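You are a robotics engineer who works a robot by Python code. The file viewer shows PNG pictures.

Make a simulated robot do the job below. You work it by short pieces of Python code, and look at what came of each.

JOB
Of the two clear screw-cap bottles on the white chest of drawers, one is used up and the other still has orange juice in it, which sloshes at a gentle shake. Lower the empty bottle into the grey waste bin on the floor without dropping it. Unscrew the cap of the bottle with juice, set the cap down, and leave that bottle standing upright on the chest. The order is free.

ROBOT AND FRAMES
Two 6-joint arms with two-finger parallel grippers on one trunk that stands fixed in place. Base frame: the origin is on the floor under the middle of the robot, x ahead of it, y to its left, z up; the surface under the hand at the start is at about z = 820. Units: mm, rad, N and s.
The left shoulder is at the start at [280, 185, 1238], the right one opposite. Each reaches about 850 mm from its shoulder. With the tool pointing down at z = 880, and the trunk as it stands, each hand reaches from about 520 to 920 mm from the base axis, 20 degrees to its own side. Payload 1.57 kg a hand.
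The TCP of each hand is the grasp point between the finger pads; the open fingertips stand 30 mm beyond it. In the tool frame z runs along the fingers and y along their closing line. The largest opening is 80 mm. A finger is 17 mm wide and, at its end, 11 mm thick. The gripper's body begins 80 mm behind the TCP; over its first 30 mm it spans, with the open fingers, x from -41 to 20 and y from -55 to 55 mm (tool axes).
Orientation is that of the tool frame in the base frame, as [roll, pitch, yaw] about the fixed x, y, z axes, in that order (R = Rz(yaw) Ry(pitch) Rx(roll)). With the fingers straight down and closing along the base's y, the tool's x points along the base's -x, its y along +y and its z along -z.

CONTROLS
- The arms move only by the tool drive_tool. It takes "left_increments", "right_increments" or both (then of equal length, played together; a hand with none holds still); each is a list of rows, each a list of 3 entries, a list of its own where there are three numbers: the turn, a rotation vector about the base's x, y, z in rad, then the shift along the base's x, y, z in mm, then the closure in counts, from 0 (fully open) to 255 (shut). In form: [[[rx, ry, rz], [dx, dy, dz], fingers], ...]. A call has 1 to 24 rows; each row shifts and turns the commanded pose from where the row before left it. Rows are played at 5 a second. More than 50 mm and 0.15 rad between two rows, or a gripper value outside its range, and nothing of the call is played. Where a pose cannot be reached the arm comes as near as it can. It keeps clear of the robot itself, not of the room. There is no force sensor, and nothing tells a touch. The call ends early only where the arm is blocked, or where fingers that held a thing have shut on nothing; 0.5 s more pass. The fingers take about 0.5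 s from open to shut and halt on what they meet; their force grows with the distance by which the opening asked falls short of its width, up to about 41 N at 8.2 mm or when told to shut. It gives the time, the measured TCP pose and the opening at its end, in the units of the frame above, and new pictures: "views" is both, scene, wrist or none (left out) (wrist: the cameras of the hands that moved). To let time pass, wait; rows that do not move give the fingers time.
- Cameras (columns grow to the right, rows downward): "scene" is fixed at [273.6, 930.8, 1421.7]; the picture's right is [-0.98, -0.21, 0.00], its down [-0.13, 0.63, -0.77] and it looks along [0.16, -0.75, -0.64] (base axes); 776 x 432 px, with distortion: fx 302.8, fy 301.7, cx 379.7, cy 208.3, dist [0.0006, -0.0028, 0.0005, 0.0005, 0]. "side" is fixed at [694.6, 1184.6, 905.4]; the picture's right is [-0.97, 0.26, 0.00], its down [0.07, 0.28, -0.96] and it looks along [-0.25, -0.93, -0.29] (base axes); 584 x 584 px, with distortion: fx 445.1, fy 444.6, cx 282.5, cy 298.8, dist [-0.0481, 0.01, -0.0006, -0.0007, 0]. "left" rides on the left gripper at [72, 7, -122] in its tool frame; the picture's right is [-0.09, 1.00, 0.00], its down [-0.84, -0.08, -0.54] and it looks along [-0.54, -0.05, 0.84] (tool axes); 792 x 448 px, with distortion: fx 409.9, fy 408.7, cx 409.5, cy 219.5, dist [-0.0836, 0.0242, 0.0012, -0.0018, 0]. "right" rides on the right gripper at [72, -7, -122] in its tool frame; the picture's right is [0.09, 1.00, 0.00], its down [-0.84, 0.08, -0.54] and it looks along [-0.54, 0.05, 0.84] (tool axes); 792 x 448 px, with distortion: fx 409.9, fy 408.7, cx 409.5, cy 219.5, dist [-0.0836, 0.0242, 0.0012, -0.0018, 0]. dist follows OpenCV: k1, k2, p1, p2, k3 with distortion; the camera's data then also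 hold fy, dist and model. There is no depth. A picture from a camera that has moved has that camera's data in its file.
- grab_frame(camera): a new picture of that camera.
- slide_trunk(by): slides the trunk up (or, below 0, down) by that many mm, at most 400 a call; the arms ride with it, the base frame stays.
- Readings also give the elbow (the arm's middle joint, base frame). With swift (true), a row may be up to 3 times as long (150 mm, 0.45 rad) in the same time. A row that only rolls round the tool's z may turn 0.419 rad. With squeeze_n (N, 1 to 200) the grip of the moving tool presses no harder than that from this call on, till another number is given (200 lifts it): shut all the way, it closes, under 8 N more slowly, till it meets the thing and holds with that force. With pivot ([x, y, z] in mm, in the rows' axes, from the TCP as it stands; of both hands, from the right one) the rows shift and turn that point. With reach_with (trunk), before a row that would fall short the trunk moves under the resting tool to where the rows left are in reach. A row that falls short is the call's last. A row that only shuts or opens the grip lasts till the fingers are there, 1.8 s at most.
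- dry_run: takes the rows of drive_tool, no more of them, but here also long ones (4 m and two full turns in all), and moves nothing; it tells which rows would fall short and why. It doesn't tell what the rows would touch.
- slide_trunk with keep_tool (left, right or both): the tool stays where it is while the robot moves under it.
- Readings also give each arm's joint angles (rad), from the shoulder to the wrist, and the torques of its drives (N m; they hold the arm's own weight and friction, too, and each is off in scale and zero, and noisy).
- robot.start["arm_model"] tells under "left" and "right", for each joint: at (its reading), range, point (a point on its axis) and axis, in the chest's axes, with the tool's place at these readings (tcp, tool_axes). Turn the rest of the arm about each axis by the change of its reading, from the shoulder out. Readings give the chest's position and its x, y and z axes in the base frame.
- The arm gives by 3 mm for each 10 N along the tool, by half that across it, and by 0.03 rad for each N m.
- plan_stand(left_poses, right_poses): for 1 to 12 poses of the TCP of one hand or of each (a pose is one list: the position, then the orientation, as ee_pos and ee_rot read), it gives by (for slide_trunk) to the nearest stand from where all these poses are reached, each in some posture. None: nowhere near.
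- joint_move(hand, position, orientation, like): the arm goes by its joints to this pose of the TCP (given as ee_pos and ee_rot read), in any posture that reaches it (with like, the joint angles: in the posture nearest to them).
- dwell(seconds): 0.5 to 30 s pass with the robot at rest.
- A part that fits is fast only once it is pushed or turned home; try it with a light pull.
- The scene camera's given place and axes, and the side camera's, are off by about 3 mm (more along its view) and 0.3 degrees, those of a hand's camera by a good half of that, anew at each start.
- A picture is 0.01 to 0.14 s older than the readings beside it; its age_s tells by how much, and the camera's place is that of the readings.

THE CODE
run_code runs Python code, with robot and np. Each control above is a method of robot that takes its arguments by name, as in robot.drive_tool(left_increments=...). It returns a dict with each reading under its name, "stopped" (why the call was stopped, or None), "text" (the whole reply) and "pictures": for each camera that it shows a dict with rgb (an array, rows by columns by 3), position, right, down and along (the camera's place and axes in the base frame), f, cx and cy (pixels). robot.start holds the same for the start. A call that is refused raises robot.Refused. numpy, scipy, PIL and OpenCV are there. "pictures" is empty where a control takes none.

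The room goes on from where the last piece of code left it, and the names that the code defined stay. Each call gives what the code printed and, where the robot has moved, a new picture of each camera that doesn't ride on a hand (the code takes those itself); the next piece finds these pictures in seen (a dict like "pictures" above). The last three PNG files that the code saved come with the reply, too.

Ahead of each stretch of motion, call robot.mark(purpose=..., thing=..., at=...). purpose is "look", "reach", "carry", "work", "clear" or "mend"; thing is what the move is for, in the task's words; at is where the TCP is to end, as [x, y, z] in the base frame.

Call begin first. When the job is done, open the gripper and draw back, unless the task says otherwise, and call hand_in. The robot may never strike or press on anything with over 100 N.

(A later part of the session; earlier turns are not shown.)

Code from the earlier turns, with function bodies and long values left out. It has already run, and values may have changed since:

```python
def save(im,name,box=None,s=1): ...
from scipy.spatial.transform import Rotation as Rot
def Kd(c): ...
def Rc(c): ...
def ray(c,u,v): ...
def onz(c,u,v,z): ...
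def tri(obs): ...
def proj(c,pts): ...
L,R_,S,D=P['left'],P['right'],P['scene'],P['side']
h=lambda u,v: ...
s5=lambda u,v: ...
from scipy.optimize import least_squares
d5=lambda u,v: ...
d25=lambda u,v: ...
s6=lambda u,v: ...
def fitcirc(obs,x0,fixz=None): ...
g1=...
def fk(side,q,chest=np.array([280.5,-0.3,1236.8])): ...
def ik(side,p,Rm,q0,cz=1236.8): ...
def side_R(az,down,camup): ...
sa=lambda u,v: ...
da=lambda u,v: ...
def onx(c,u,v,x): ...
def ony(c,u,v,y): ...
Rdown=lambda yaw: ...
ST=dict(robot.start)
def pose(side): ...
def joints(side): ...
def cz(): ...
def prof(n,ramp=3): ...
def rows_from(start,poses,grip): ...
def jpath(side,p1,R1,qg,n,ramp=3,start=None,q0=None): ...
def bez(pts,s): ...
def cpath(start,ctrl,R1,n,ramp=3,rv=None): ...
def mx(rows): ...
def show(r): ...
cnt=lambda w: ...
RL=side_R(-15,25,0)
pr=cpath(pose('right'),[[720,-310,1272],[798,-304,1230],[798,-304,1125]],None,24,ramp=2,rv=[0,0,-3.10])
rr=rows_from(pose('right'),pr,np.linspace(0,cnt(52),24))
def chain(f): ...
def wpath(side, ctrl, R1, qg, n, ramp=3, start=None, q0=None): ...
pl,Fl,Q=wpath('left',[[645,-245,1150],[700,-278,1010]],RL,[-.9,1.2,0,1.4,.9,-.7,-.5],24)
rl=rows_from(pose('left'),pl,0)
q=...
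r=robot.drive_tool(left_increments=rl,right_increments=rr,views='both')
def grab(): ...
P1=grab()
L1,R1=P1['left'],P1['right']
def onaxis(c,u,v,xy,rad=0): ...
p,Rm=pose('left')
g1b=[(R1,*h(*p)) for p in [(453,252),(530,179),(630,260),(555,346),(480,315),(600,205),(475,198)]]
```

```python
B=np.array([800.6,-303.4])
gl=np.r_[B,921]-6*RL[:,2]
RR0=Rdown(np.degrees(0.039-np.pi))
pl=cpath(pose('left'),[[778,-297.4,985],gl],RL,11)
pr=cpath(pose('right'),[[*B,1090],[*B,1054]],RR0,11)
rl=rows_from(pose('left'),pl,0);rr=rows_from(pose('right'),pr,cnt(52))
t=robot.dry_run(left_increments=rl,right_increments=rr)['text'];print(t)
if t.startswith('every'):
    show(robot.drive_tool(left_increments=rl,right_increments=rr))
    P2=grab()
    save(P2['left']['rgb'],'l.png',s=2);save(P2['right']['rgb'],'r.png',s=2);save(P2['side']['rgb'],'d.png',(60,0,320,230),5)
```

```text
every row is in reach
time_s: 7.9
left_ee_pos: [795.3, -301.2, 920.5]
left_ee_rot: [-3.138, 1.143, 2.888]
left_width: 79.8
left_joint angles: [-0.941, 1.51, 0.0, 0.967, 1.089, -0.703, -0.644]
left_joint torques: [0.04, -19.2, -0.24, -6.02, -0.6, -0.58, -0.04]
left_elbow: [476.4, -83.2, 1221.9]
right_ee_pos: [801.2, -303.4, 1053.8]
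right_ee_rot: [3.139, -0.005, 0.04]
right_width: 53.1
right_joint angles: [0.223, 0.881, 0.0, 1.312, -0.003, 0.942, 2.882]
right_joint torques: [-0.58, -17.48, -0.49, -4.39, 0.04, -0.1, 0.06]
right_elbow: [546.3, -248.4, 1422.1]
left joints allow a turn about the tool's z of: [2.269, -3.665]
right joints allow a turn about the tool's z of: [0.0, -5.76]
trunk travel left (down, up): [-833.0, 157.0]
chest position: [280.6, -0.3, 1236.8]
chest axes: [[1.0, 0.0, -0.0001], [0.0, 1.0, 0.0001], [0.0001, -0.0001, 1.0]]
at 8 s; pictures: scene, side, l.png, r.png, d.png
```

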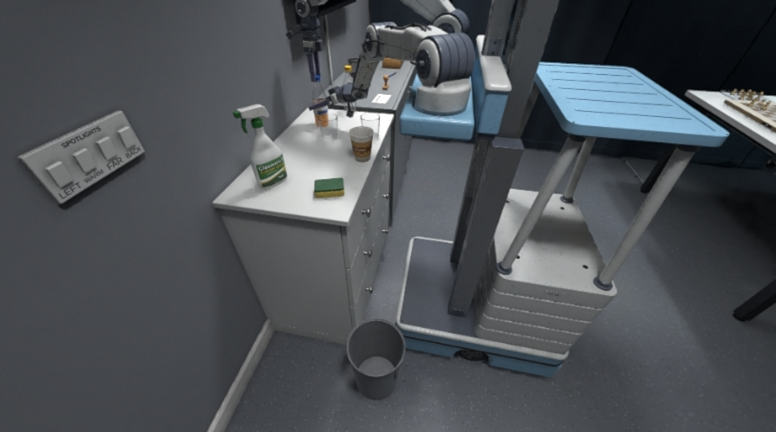

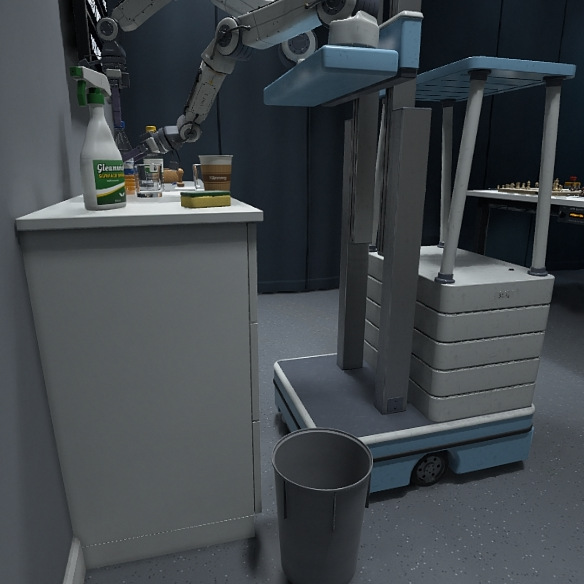

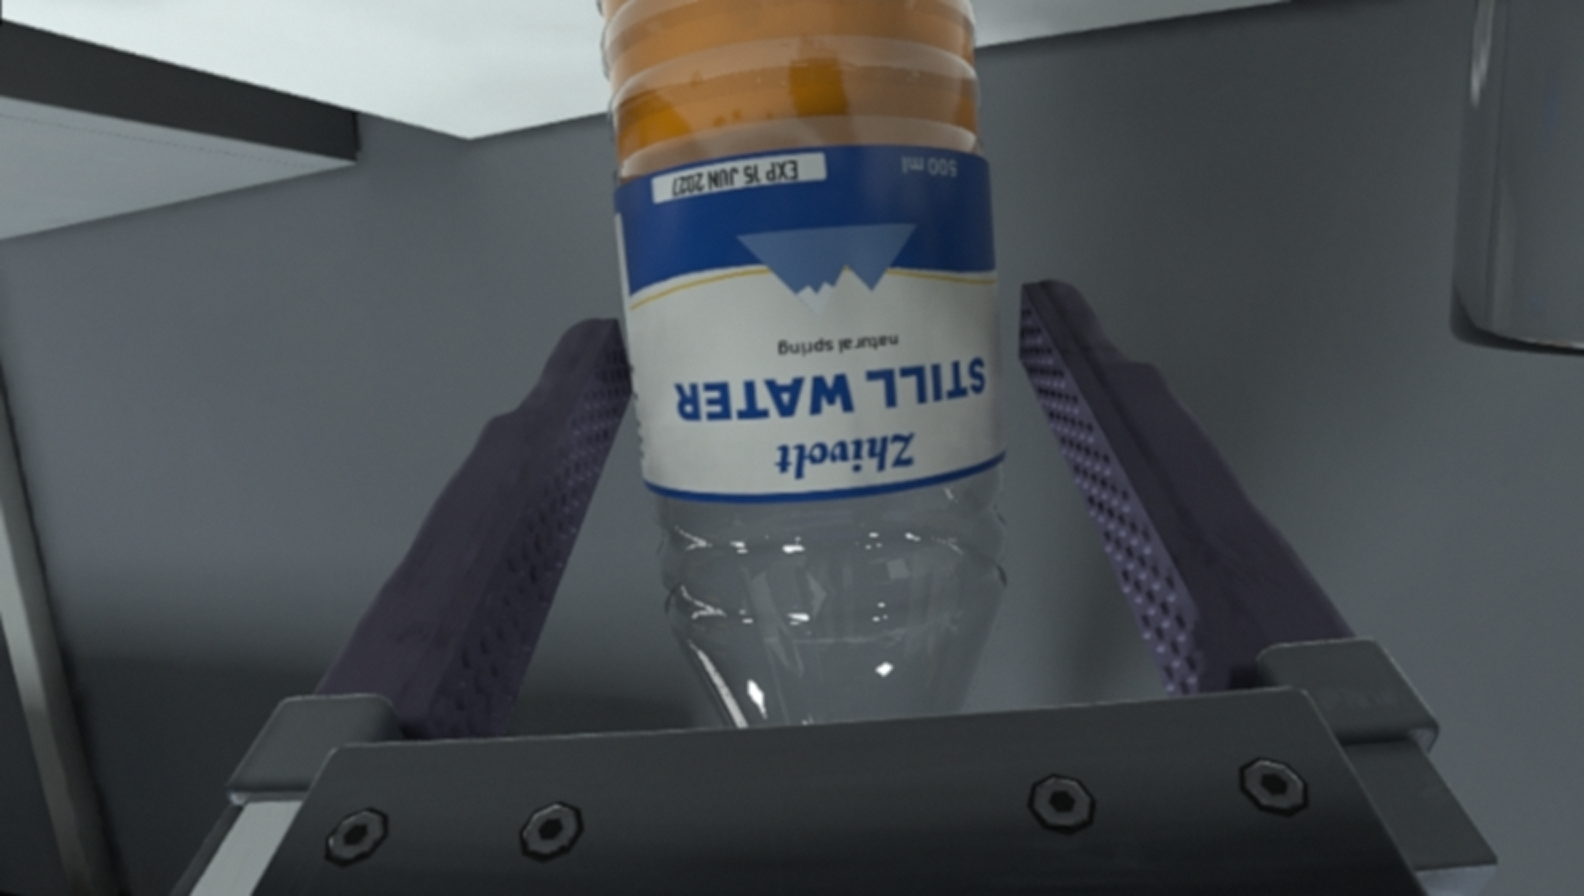

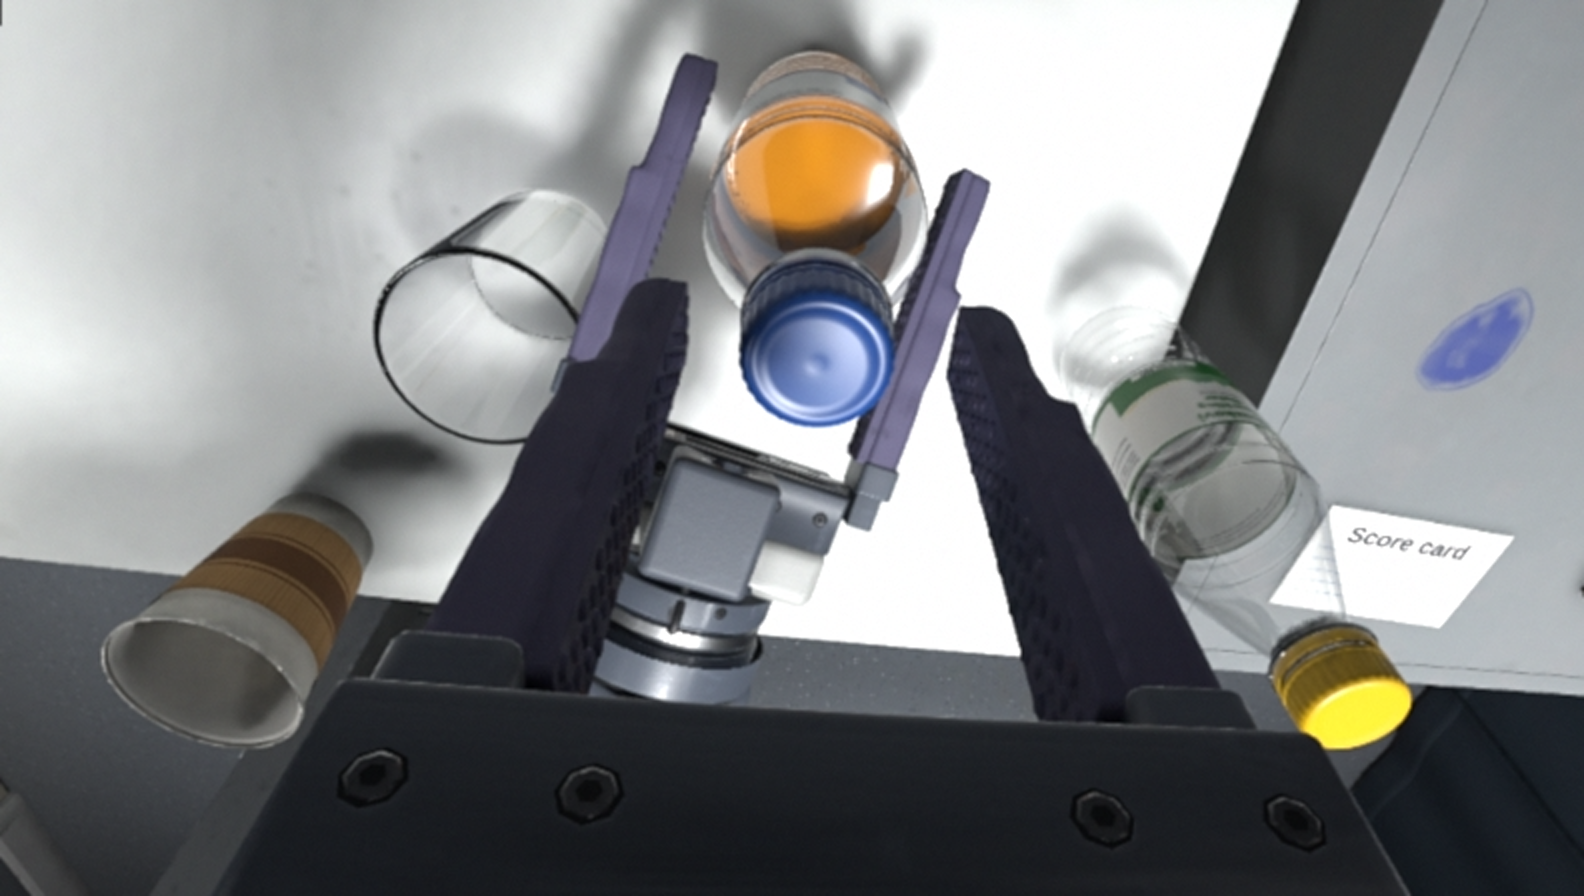

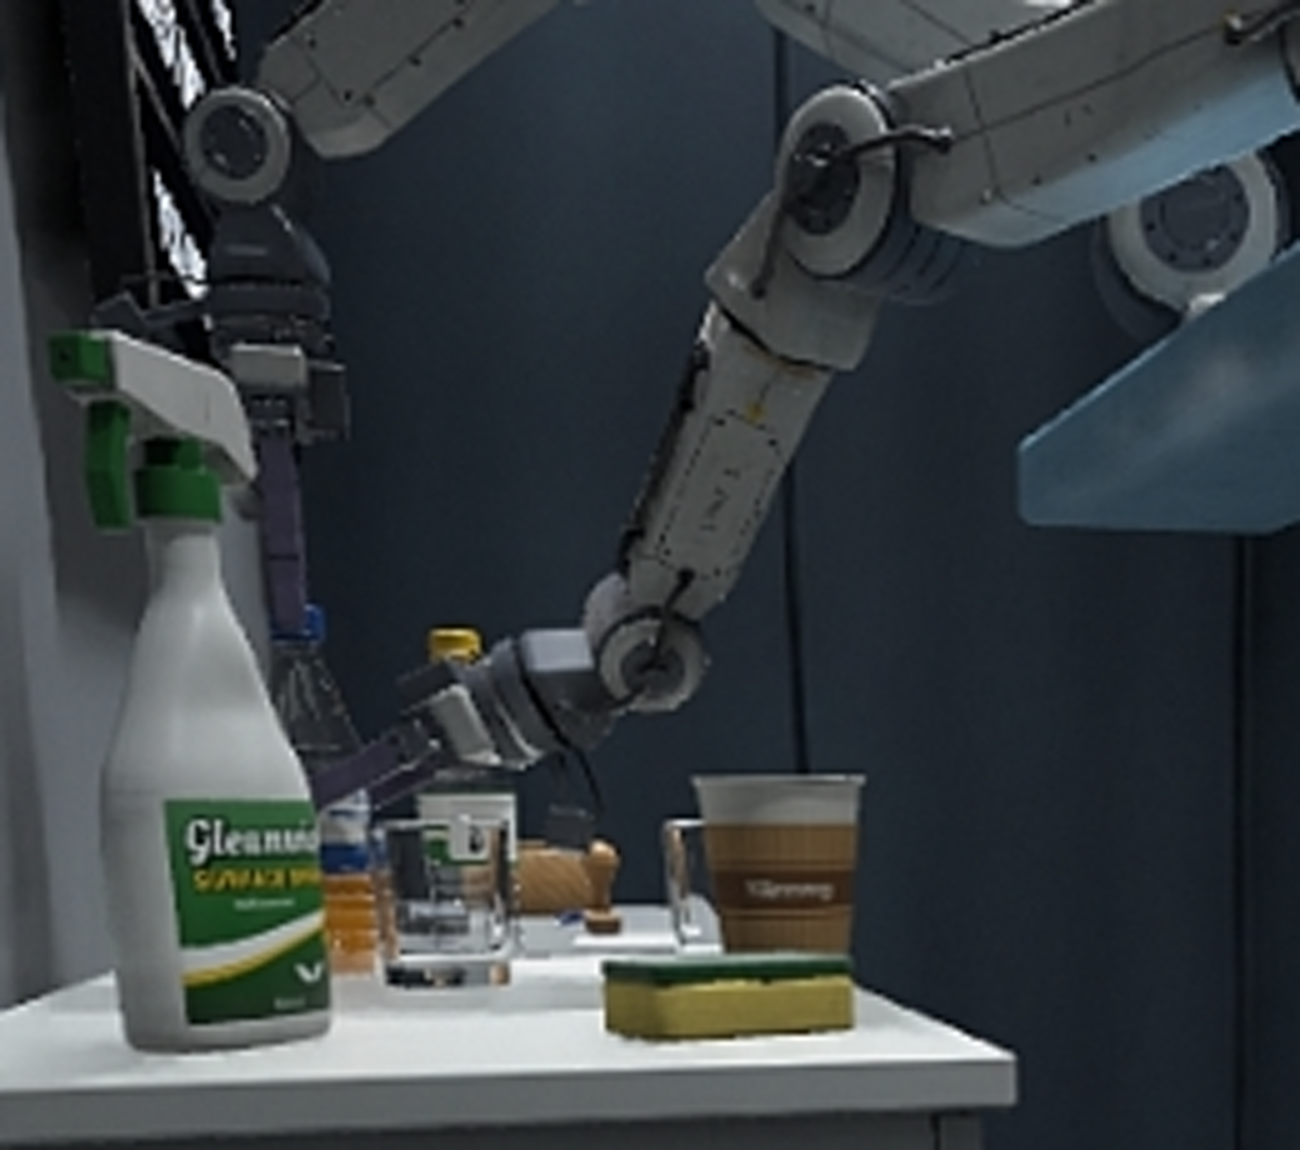

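```python
L2,R2=P2['left'],P2['right']
p,Rm=pose('left')
a,b=onaxis(L2,*h(643,480),B),onaxis(L2,*h(1006,452),B)
off=Rm.T@((a+b)/2-p);print('bottle in left tool',off,np.linalg.norm(a-b))
d=Rm[:,1]*np.clip(off[1],-2,2)
show(robot.drive_tool(left_increments=[[[0,0,0],d.tolist(),20],[[0,0,0],[0,0,0],255]],squeeze_n=30))
R3=robot.grab_frame(camera='right')['pictures']['right']
p,Rm=pose('right')
for sy in (-1,1):
    for sx in (-8.5,8.5):
        print(sy,sx,(proj(R3,p+Rm@np.array([sx,sy*26.5,30]))-[320,110]+.5)*6)
print('axis at cap top',(proj(R3,p+Rm@np.array([0,0,18]))-[320,110]+.5)*6)
print('cap before',onz(R2,*h(818,362),1036))
save(R3['rgb'],'r.png',(320,110,510,230),6)
```

```text
bottle in left tool [-14.817  -0.547  -0.524] 66.79715562806548
time_s: 9.6
left_ee_pos: [795.3, -303.2, 922.2]
left_ee_rot: [-3.138, 1.142, 2.88]
left_width: 62.6
left_joint angles: [-0.937, 1.51, 0.0, 0.969, 1.077, -0.698, -0.637]
left_joint torques: [-0.09, -19.28, -0.28, -5.3, -0.39, -0.5, -0.12]
left_elbow: [474.6, -82.5, 1220.3]
right_ee_pos: [801.2, -303.2, 1053.9]
right_ee_rot: [3.139, -0.005, 0.04]
right_width: 53.1
right_joint angles: [0.222, 0.88, 0.0, 1.312, -0.003, 0.942, 2.882]
right_joint torques: [-0.46, -17.77, -0.62, -4.39, 0.04, -0.04, 0.01]
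right_elbow: [546.3, -248.4, 1422.1]
left joints allow a turn about the tool's z of: [2.269, -3.665]
trunk travel left (down, up): [-833.0, 157.0]
chest position: [280.5, -0.3, 1236.9]
chest axes: [[1.0, 0.0, 0.0], [0.0, 1.0, 0.0], [0.0, 0.0, 1.0]]
-1 -8.5 [[132.62  431.486]]
-1 8.5 [[133.664 202.72 ]]
1 -8.5 [[889.976 491.242]]
1 8.5 [[931.596 269.492]]
axis at cap top [[524.365 432.745]]
cap before [ 801.951 -303.963 1036.   ]
at 10 s; pictures: scene, side, r.png
```

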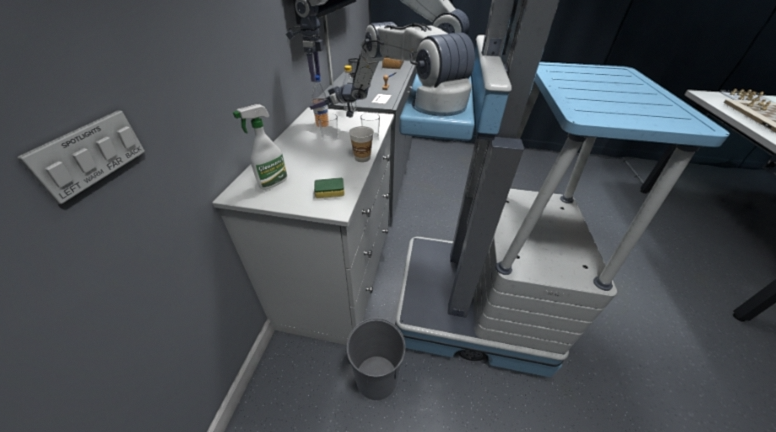

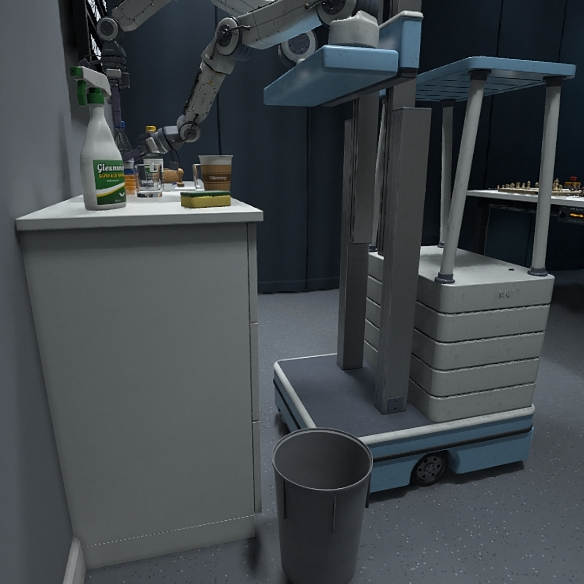

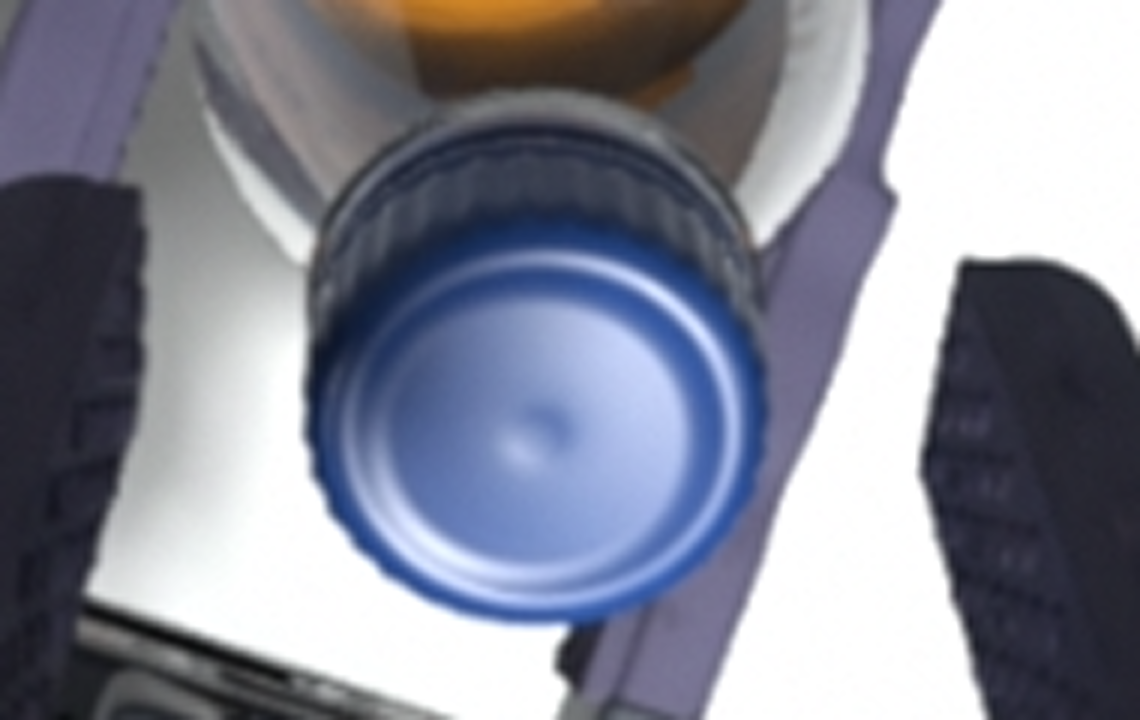

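```python
robot.mark(purpose='work',thing='cap of the bottle with juice (unscrew)',at=[800.4,-303.2,1057])
show(robot.drive_tool(right_increments=[[[0,0,0],[-0.8,0,0],cnt(42)],[[0,0,0],[0,0,0],255]],squeeze_n=200))
Pa=grab()
if 26<ST['right_width']<33:
    ds=np.diff(np.r_[0,prof(9,2)])
    show(robot.drive_tool(right_increments=[[[0,0,2.1*s],[0,0,0],255] for s in ds]))
P3=grab()
save(np.vstack([Pa['left']['rgb'],P3['left']['rgb']]),'l.png',s=1);save(np.vstack([Pa['right']['rgb'],P3['right']['rgb']]),'r.png',s=1.5)
```

```text
time_s: 11.0
left_ee_pos: [795.3, -303.4, 922.3]
left_ee_rot: [-3.138, 1.142, 2.878]
left_width: 62.6
left_joint angles: [-0.937, 1.51, 0.0, 0.967, 1.075, -0.698, -0.637]
left_joint torques: [0.63, -18.97, -0.38, -5.36, -0.3, -0.71, -0.08]
left_elbow: [474.6, -82.5, 1220.3]
right_ee_pos: [800.5, -303.9, 1052.8]
right_ee_rot: [3.139, -0.005, 0.04]
right_width: 30.6
right_joint angles: [0.223, 0.88, 0.0, 1.316, -0.002, 0.941, 2.88]
right_joint torques: [-0.18, -17.55, -0.6, -4.53, -0.1, -0.07, 0.03]
right_elbow: [547.5, -244.8, 1423.6]
right joints allow a turn about the tool's z of: [0.0, -5.76]
trunk travel left (down, up): [-833.0, 157.0]
chest position: [280.4, -0.3, 1236.9]
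chest axes: [[1.0, 0.0, 0.0], [0.0, 1.0, 0.0001], [0.0, -0.0001, 1.0]]
time_s: 13.4
left_ee_pos: [795.9, -302.9, 921.9]
left_ee_rot: [-3.138, 1.138, 2.883]
left_width: 62.6
left_joint angles: [-0.935, 1.51, 0.0, 0.962, 1.089, -0.691, -0.651]
left_joint torques: [-0.6, -18.18, -0.33, -5.09, -0.19, -0.59, -0.14]
left_elbow: [478.9, -81.8, 1224.6]
right_ee_pos: [800.7, -303.0, 1055.6]
right_ee_rot: [-3.139, -0.011, 2.147]
right_width: 30.6
right_joint angles: [0.225, 0.887, 0.0, 1.295, 0.009, 0.969, 0.766]
right_joint torques: [0.09, -16.66, -0.59, -4.93, -0.41, -0.85, -0.05]
right_elbow: [549.8, -243.1, 1420.1]
right joints allow a turn about the tool's z of: [2.094, -3.665]
trunk travel left (down, up): [-833.0, 157.0]
chest position: [280.4, -0.3, 1236.8]
chest axes: [[1.0, 0.0, 0.0], [0.0, 1.0, 0.0], [0.0, 0.0, 1.0]]
at 13 s; pictures: scene, side, l.png, r.png
```

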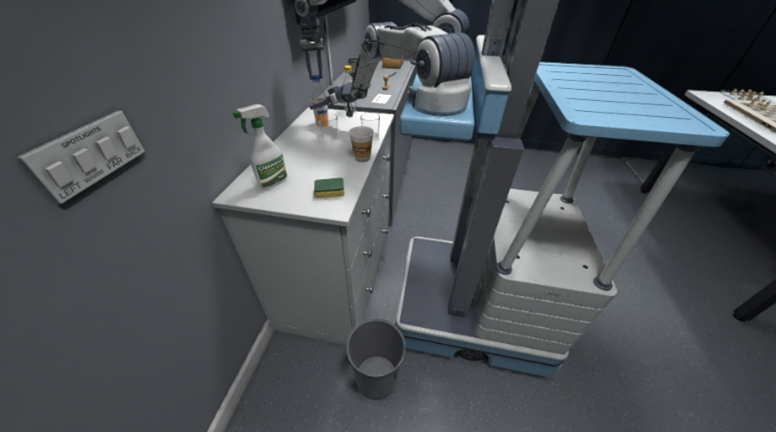

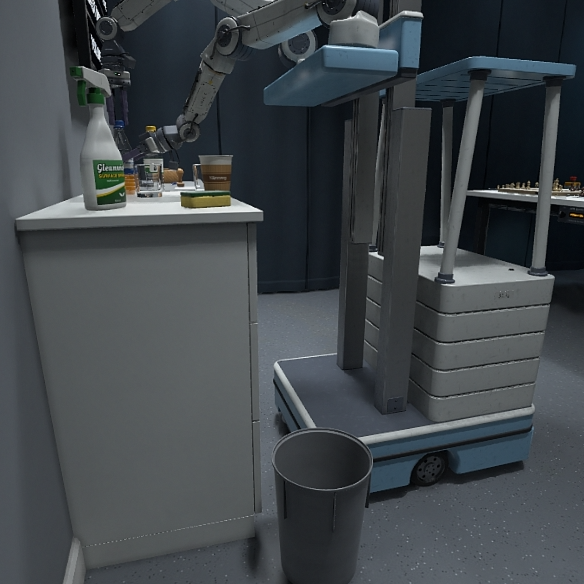

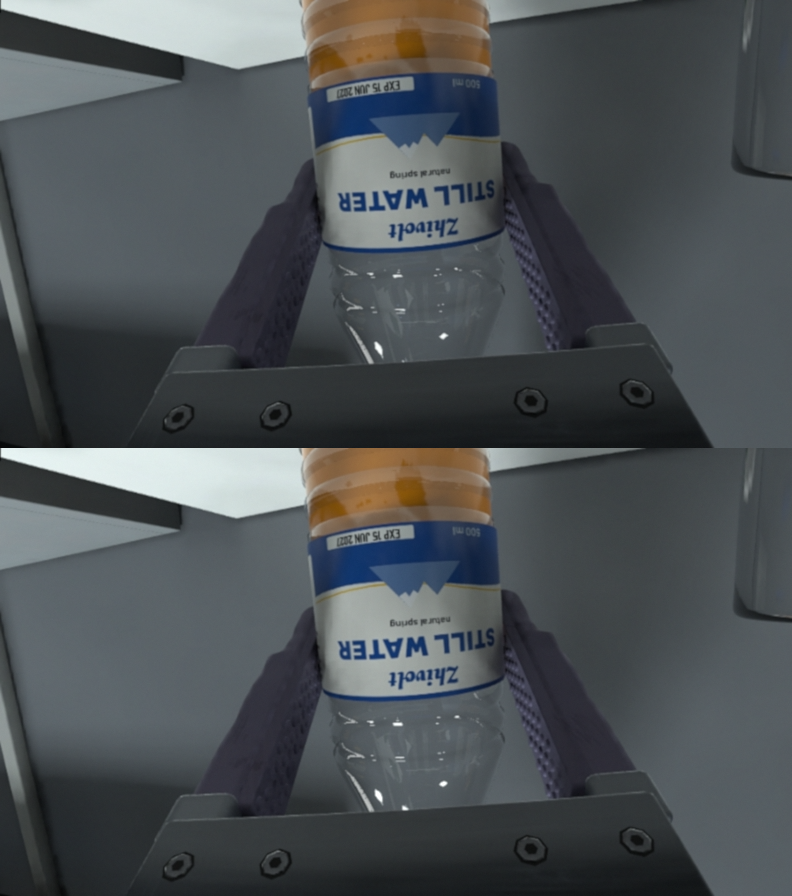

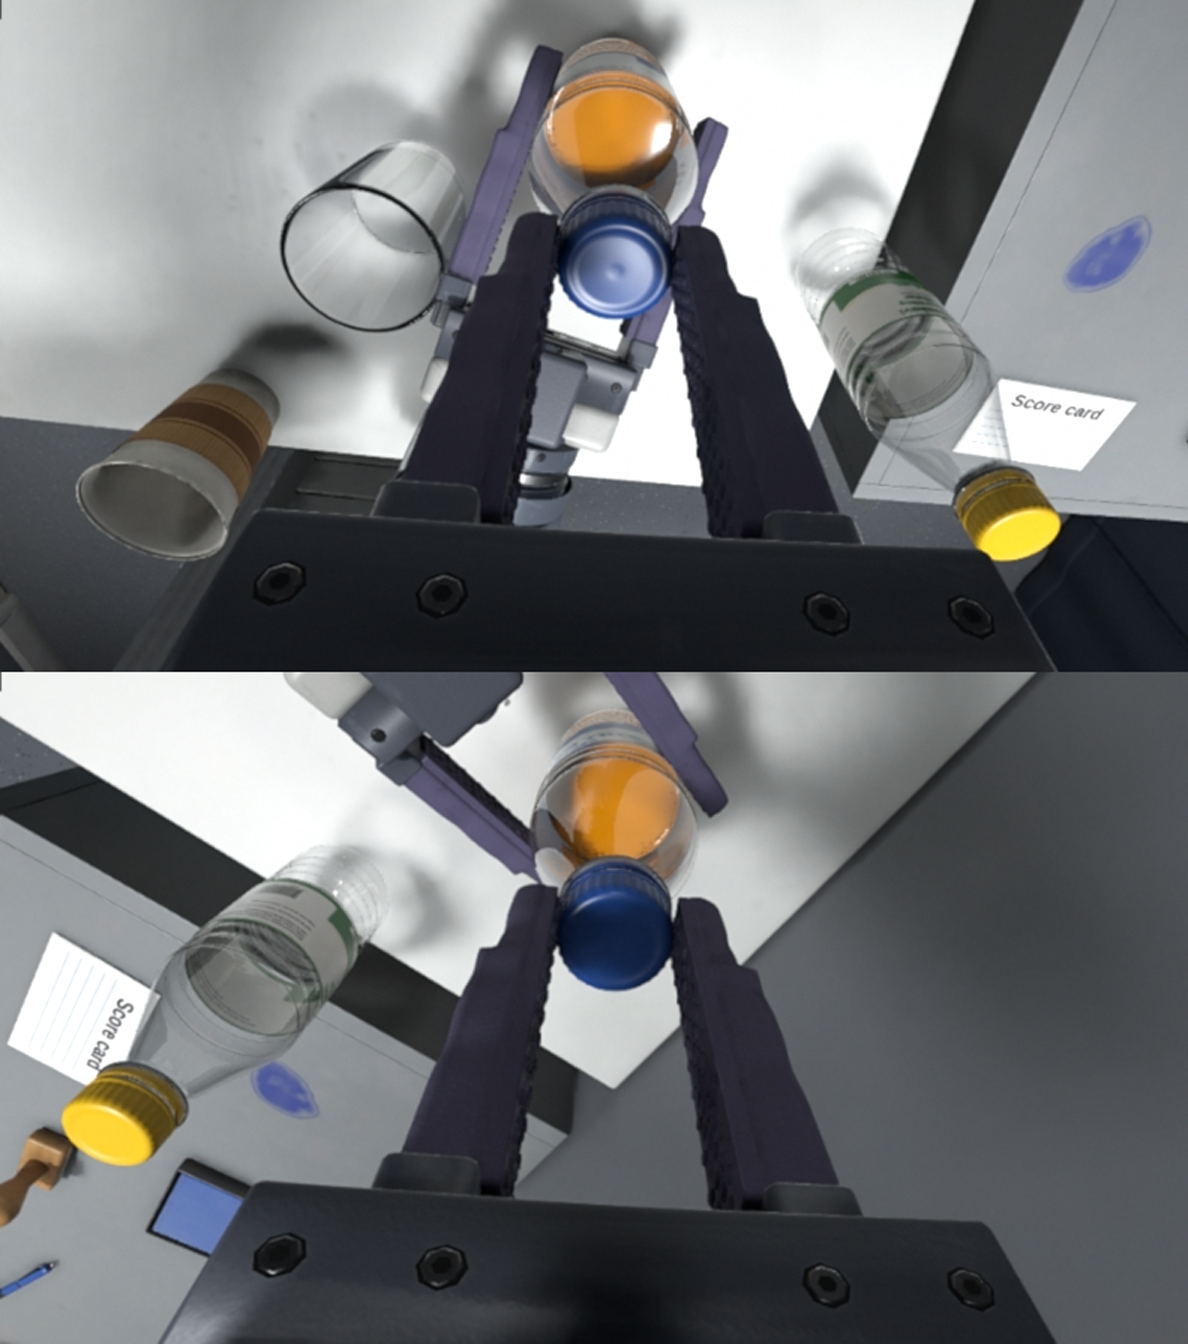

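```python
ds=np.diff(np.r_[0,prof(14,2)])
rows=[[[0,0,3.62*s],[0,0,5.0*s],255] for s in ds]
try: r=robot.drive_tool(right_increments=rows)
except robot.Refused as e:
    print('refused',e); r=robot.drive_tool(right_increments=rows,swift=True)
show(r)
P4=grab()
save(P4['left']['rgb'],'l.png',s=1);save(P4['right']['rgb'],'r.png',s=2);save(P4['side']['rgb'],'d.png',(90,90,170,170),10)
```

```text
time_s: 16.8
left_ee_pos: [795.6, -301.2, 921.9]
left_ee_rot: [3.138, 1.143, 2.876]
left_width: 62.6
left_joint angles: [-0.939, 1.511, 0.0, 0.963, 1.084, -0.7, -0.646]
left_joint torques: [-0.78, -19.48, -0.24, -5.15, -0.46, -0.25, 0.01]
left_elbow: [472.6, -80.8, 1222.8]
right_ee_pos: [801.0, -304.5, 1060.0]
right_ee_rot: [3.138, -0.004, -0.521]
right_width: 30.6
right_joint angles: [0.223, 0.871, 0.0, 1.309, -0.003, 0.956, -2.843]
right_joint torques: [-0.31, -18.29, -0.6, -4.26, 0.08, -0.1, -0.01]
right_elbow: [547.0, -244.8, 1421.6]
right joints allow a turn about the tool's z of: [5.76, -0.175]
trunk travel left (down, up): [-833.0, 157.0]
chest position: [280.5, -0.3, 1236.8]
chest axes: [[1.0, 0.0, -0.0001], [0.0, 1.0, 0.0001], [0.0001, -0.0001, 1.0]]
at 17 s; pictures: scene, side, l.png, r.png, d.png
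```

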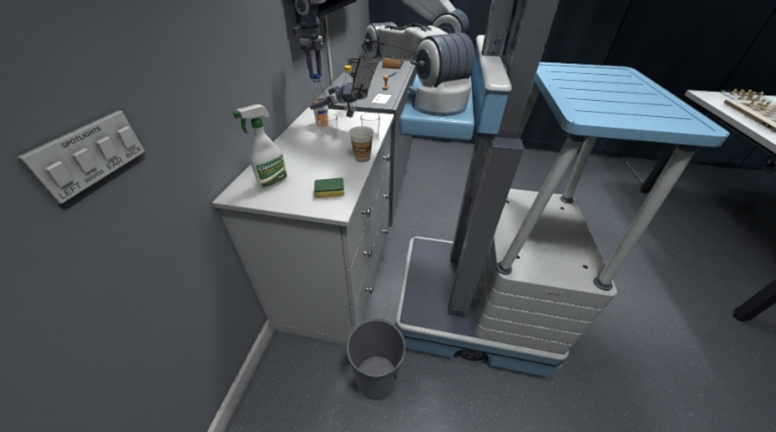

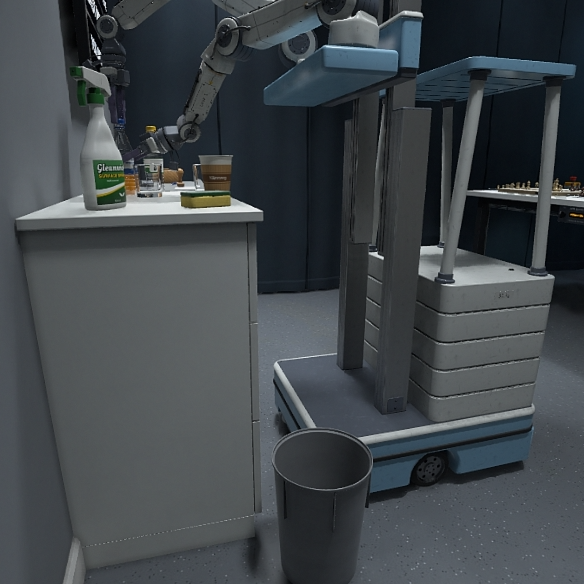

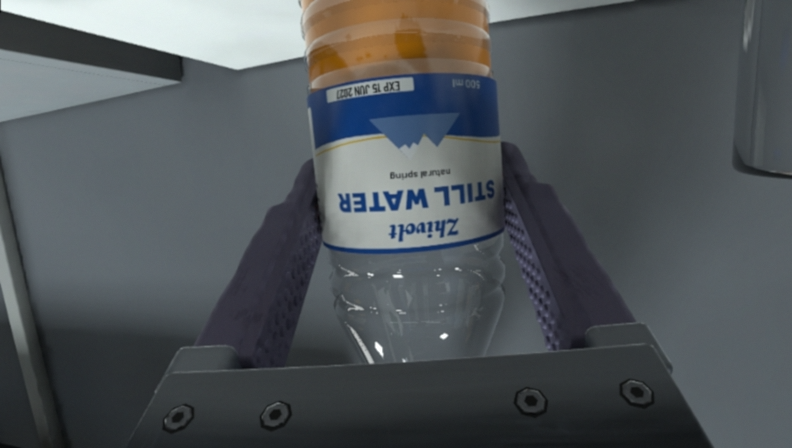

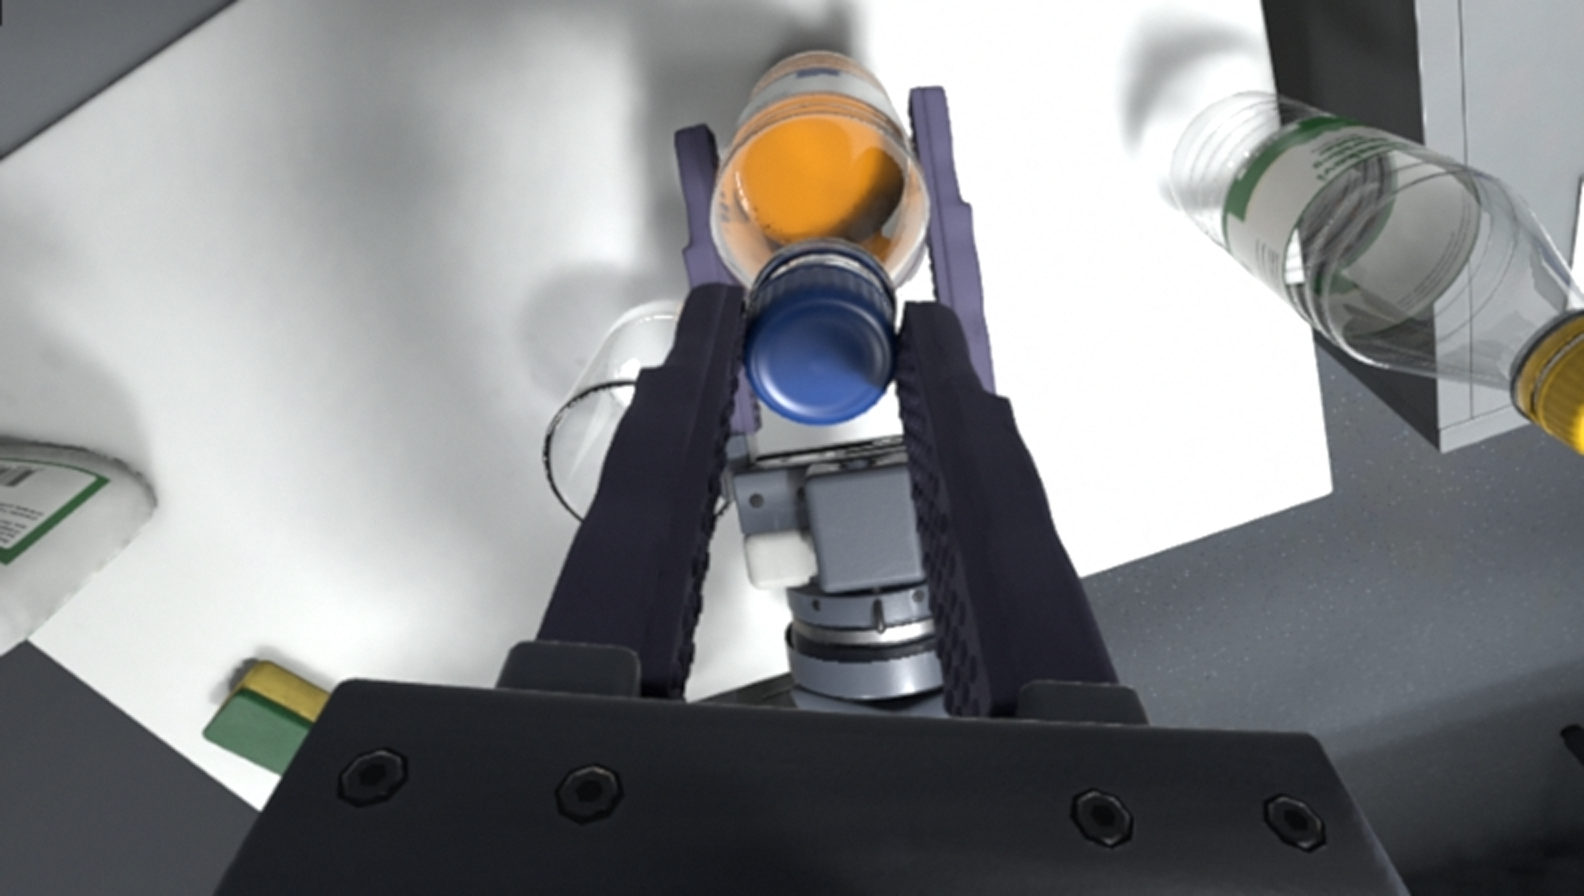

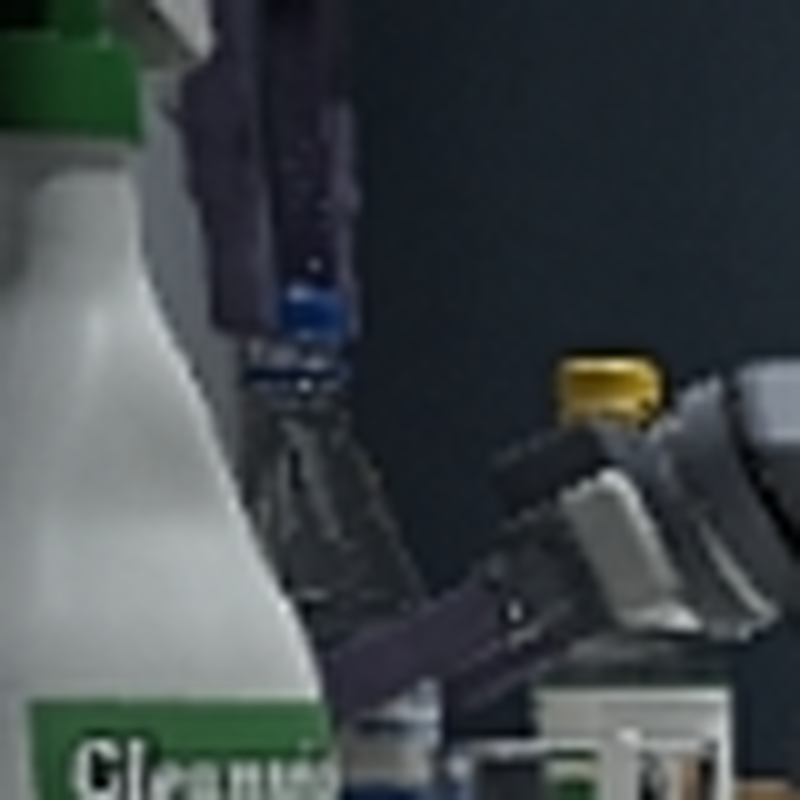

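```python
robot.mark(purpose='carry',thing='cap of the bottle with juice',at=[590,-385,850])
t0=ST['right_joint torques'][1];zl=ST['left_ee_pos'][2]
show(robot.drive_tool(right_increments=[[[0,0,0],[0,0,2],255],[[0,0,0],[0,0,2.5],255]]))
if abs(ST['right_joint torques'][1]-t0)<1.5:
    show(robot.drive_tool(right_increments=[[[0,0,0],[0,0,z],255] for z in (4,8,10)]))
P5=grab()
save(P5['left']['rgb'],'l.png',s=1);save(P5['right']['rgb'],'r.png',s=2);save(P5['side']['rgb'],'d.png',(90,90,170,170),10)
```

```text
time_s: 17.5
left_ee_pos: [795.7, -301.1, 921.9]
left_ee_rot: [3.139, 1.141, 2.876]
left_width: 62.6
left_joint angles: [-0.939, 1.51, 0.0, 0.965, 1.082, -0.698, -0.644]
left_joint torques: [-0.6, -19.22, -0.39, -5.77, -0.35, -0.36, -0.09]
left_elbow: [472.6, -80.8, 1222.8]
right_ee_pos: [801.2, -303.5, 1064.1]
right_ee_rot: [3.138, -0.004, -0.521]
right_width: 30.6
right_joint angles: [0.222, 0.864, 0.0, 1.309, -0.003, 0.963, -2.841]
right_joint torques: [-0.78, -18.37, -0.66, -4.79, 0.1, 0.06, 0.02]
right_elbow: [547.0, -248.1, 1426.1]
right joints allow a turn about the tool's z of: [5.76, -0.175]
trunk travel left (down, up): [-833.0, 157.0]
chest position: [280.5, -0.3, 1236.8]
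chest axes: [[1.0, 0.0, -0.0001], [0.0, 1.0, 0.0001], [0.0001, -0.0001, 1.0]]
time_s: 18.6
left_ee_pos: [795.7, -301.1, 921.9]
left_ee_rot: [3.139, 1.141, 2.876]
left_width: 62.6
left_joint angles: [-0.939, 1.51, 0.0, 0.965, 1.084, -0.698, -0.644]
left_joint torques: [-0.5, -19.59, -0.27, -5.19, -0.4, -0.43, -0.08]
left_elbow: [472.6, -80.8, 1222.8]
right_ee_pos: [801.5, -303.9, 1085.5]
right_ee_rot: [3.138, -0.004, -0.521]
right_width: 30.6
right_joint angles: [0.223, 0.833, 0.0, 1.292, -0.003, 1.014, -2.841]
right_joint torques: [-0.54, -18.15, -0.62, -4.93, 0.03, 0.08, 0.05]
right_elbow: [538.4, -244.3, 1429.6]
right joints allow a turn about the tool's z of: [5.76, -0.175]
trunk travel left (down, up): [-833.0, 157.0]
chest position: [280.5, -0.3, 1236.8]
chest axes: [[1.0, 0.0, -0.0001], [0.0, 1.0, 0.0001], [0.0001, -0.0001, 1.0]]
at 19 s; pictures: scene, side, l.png, r.png, d.png
```

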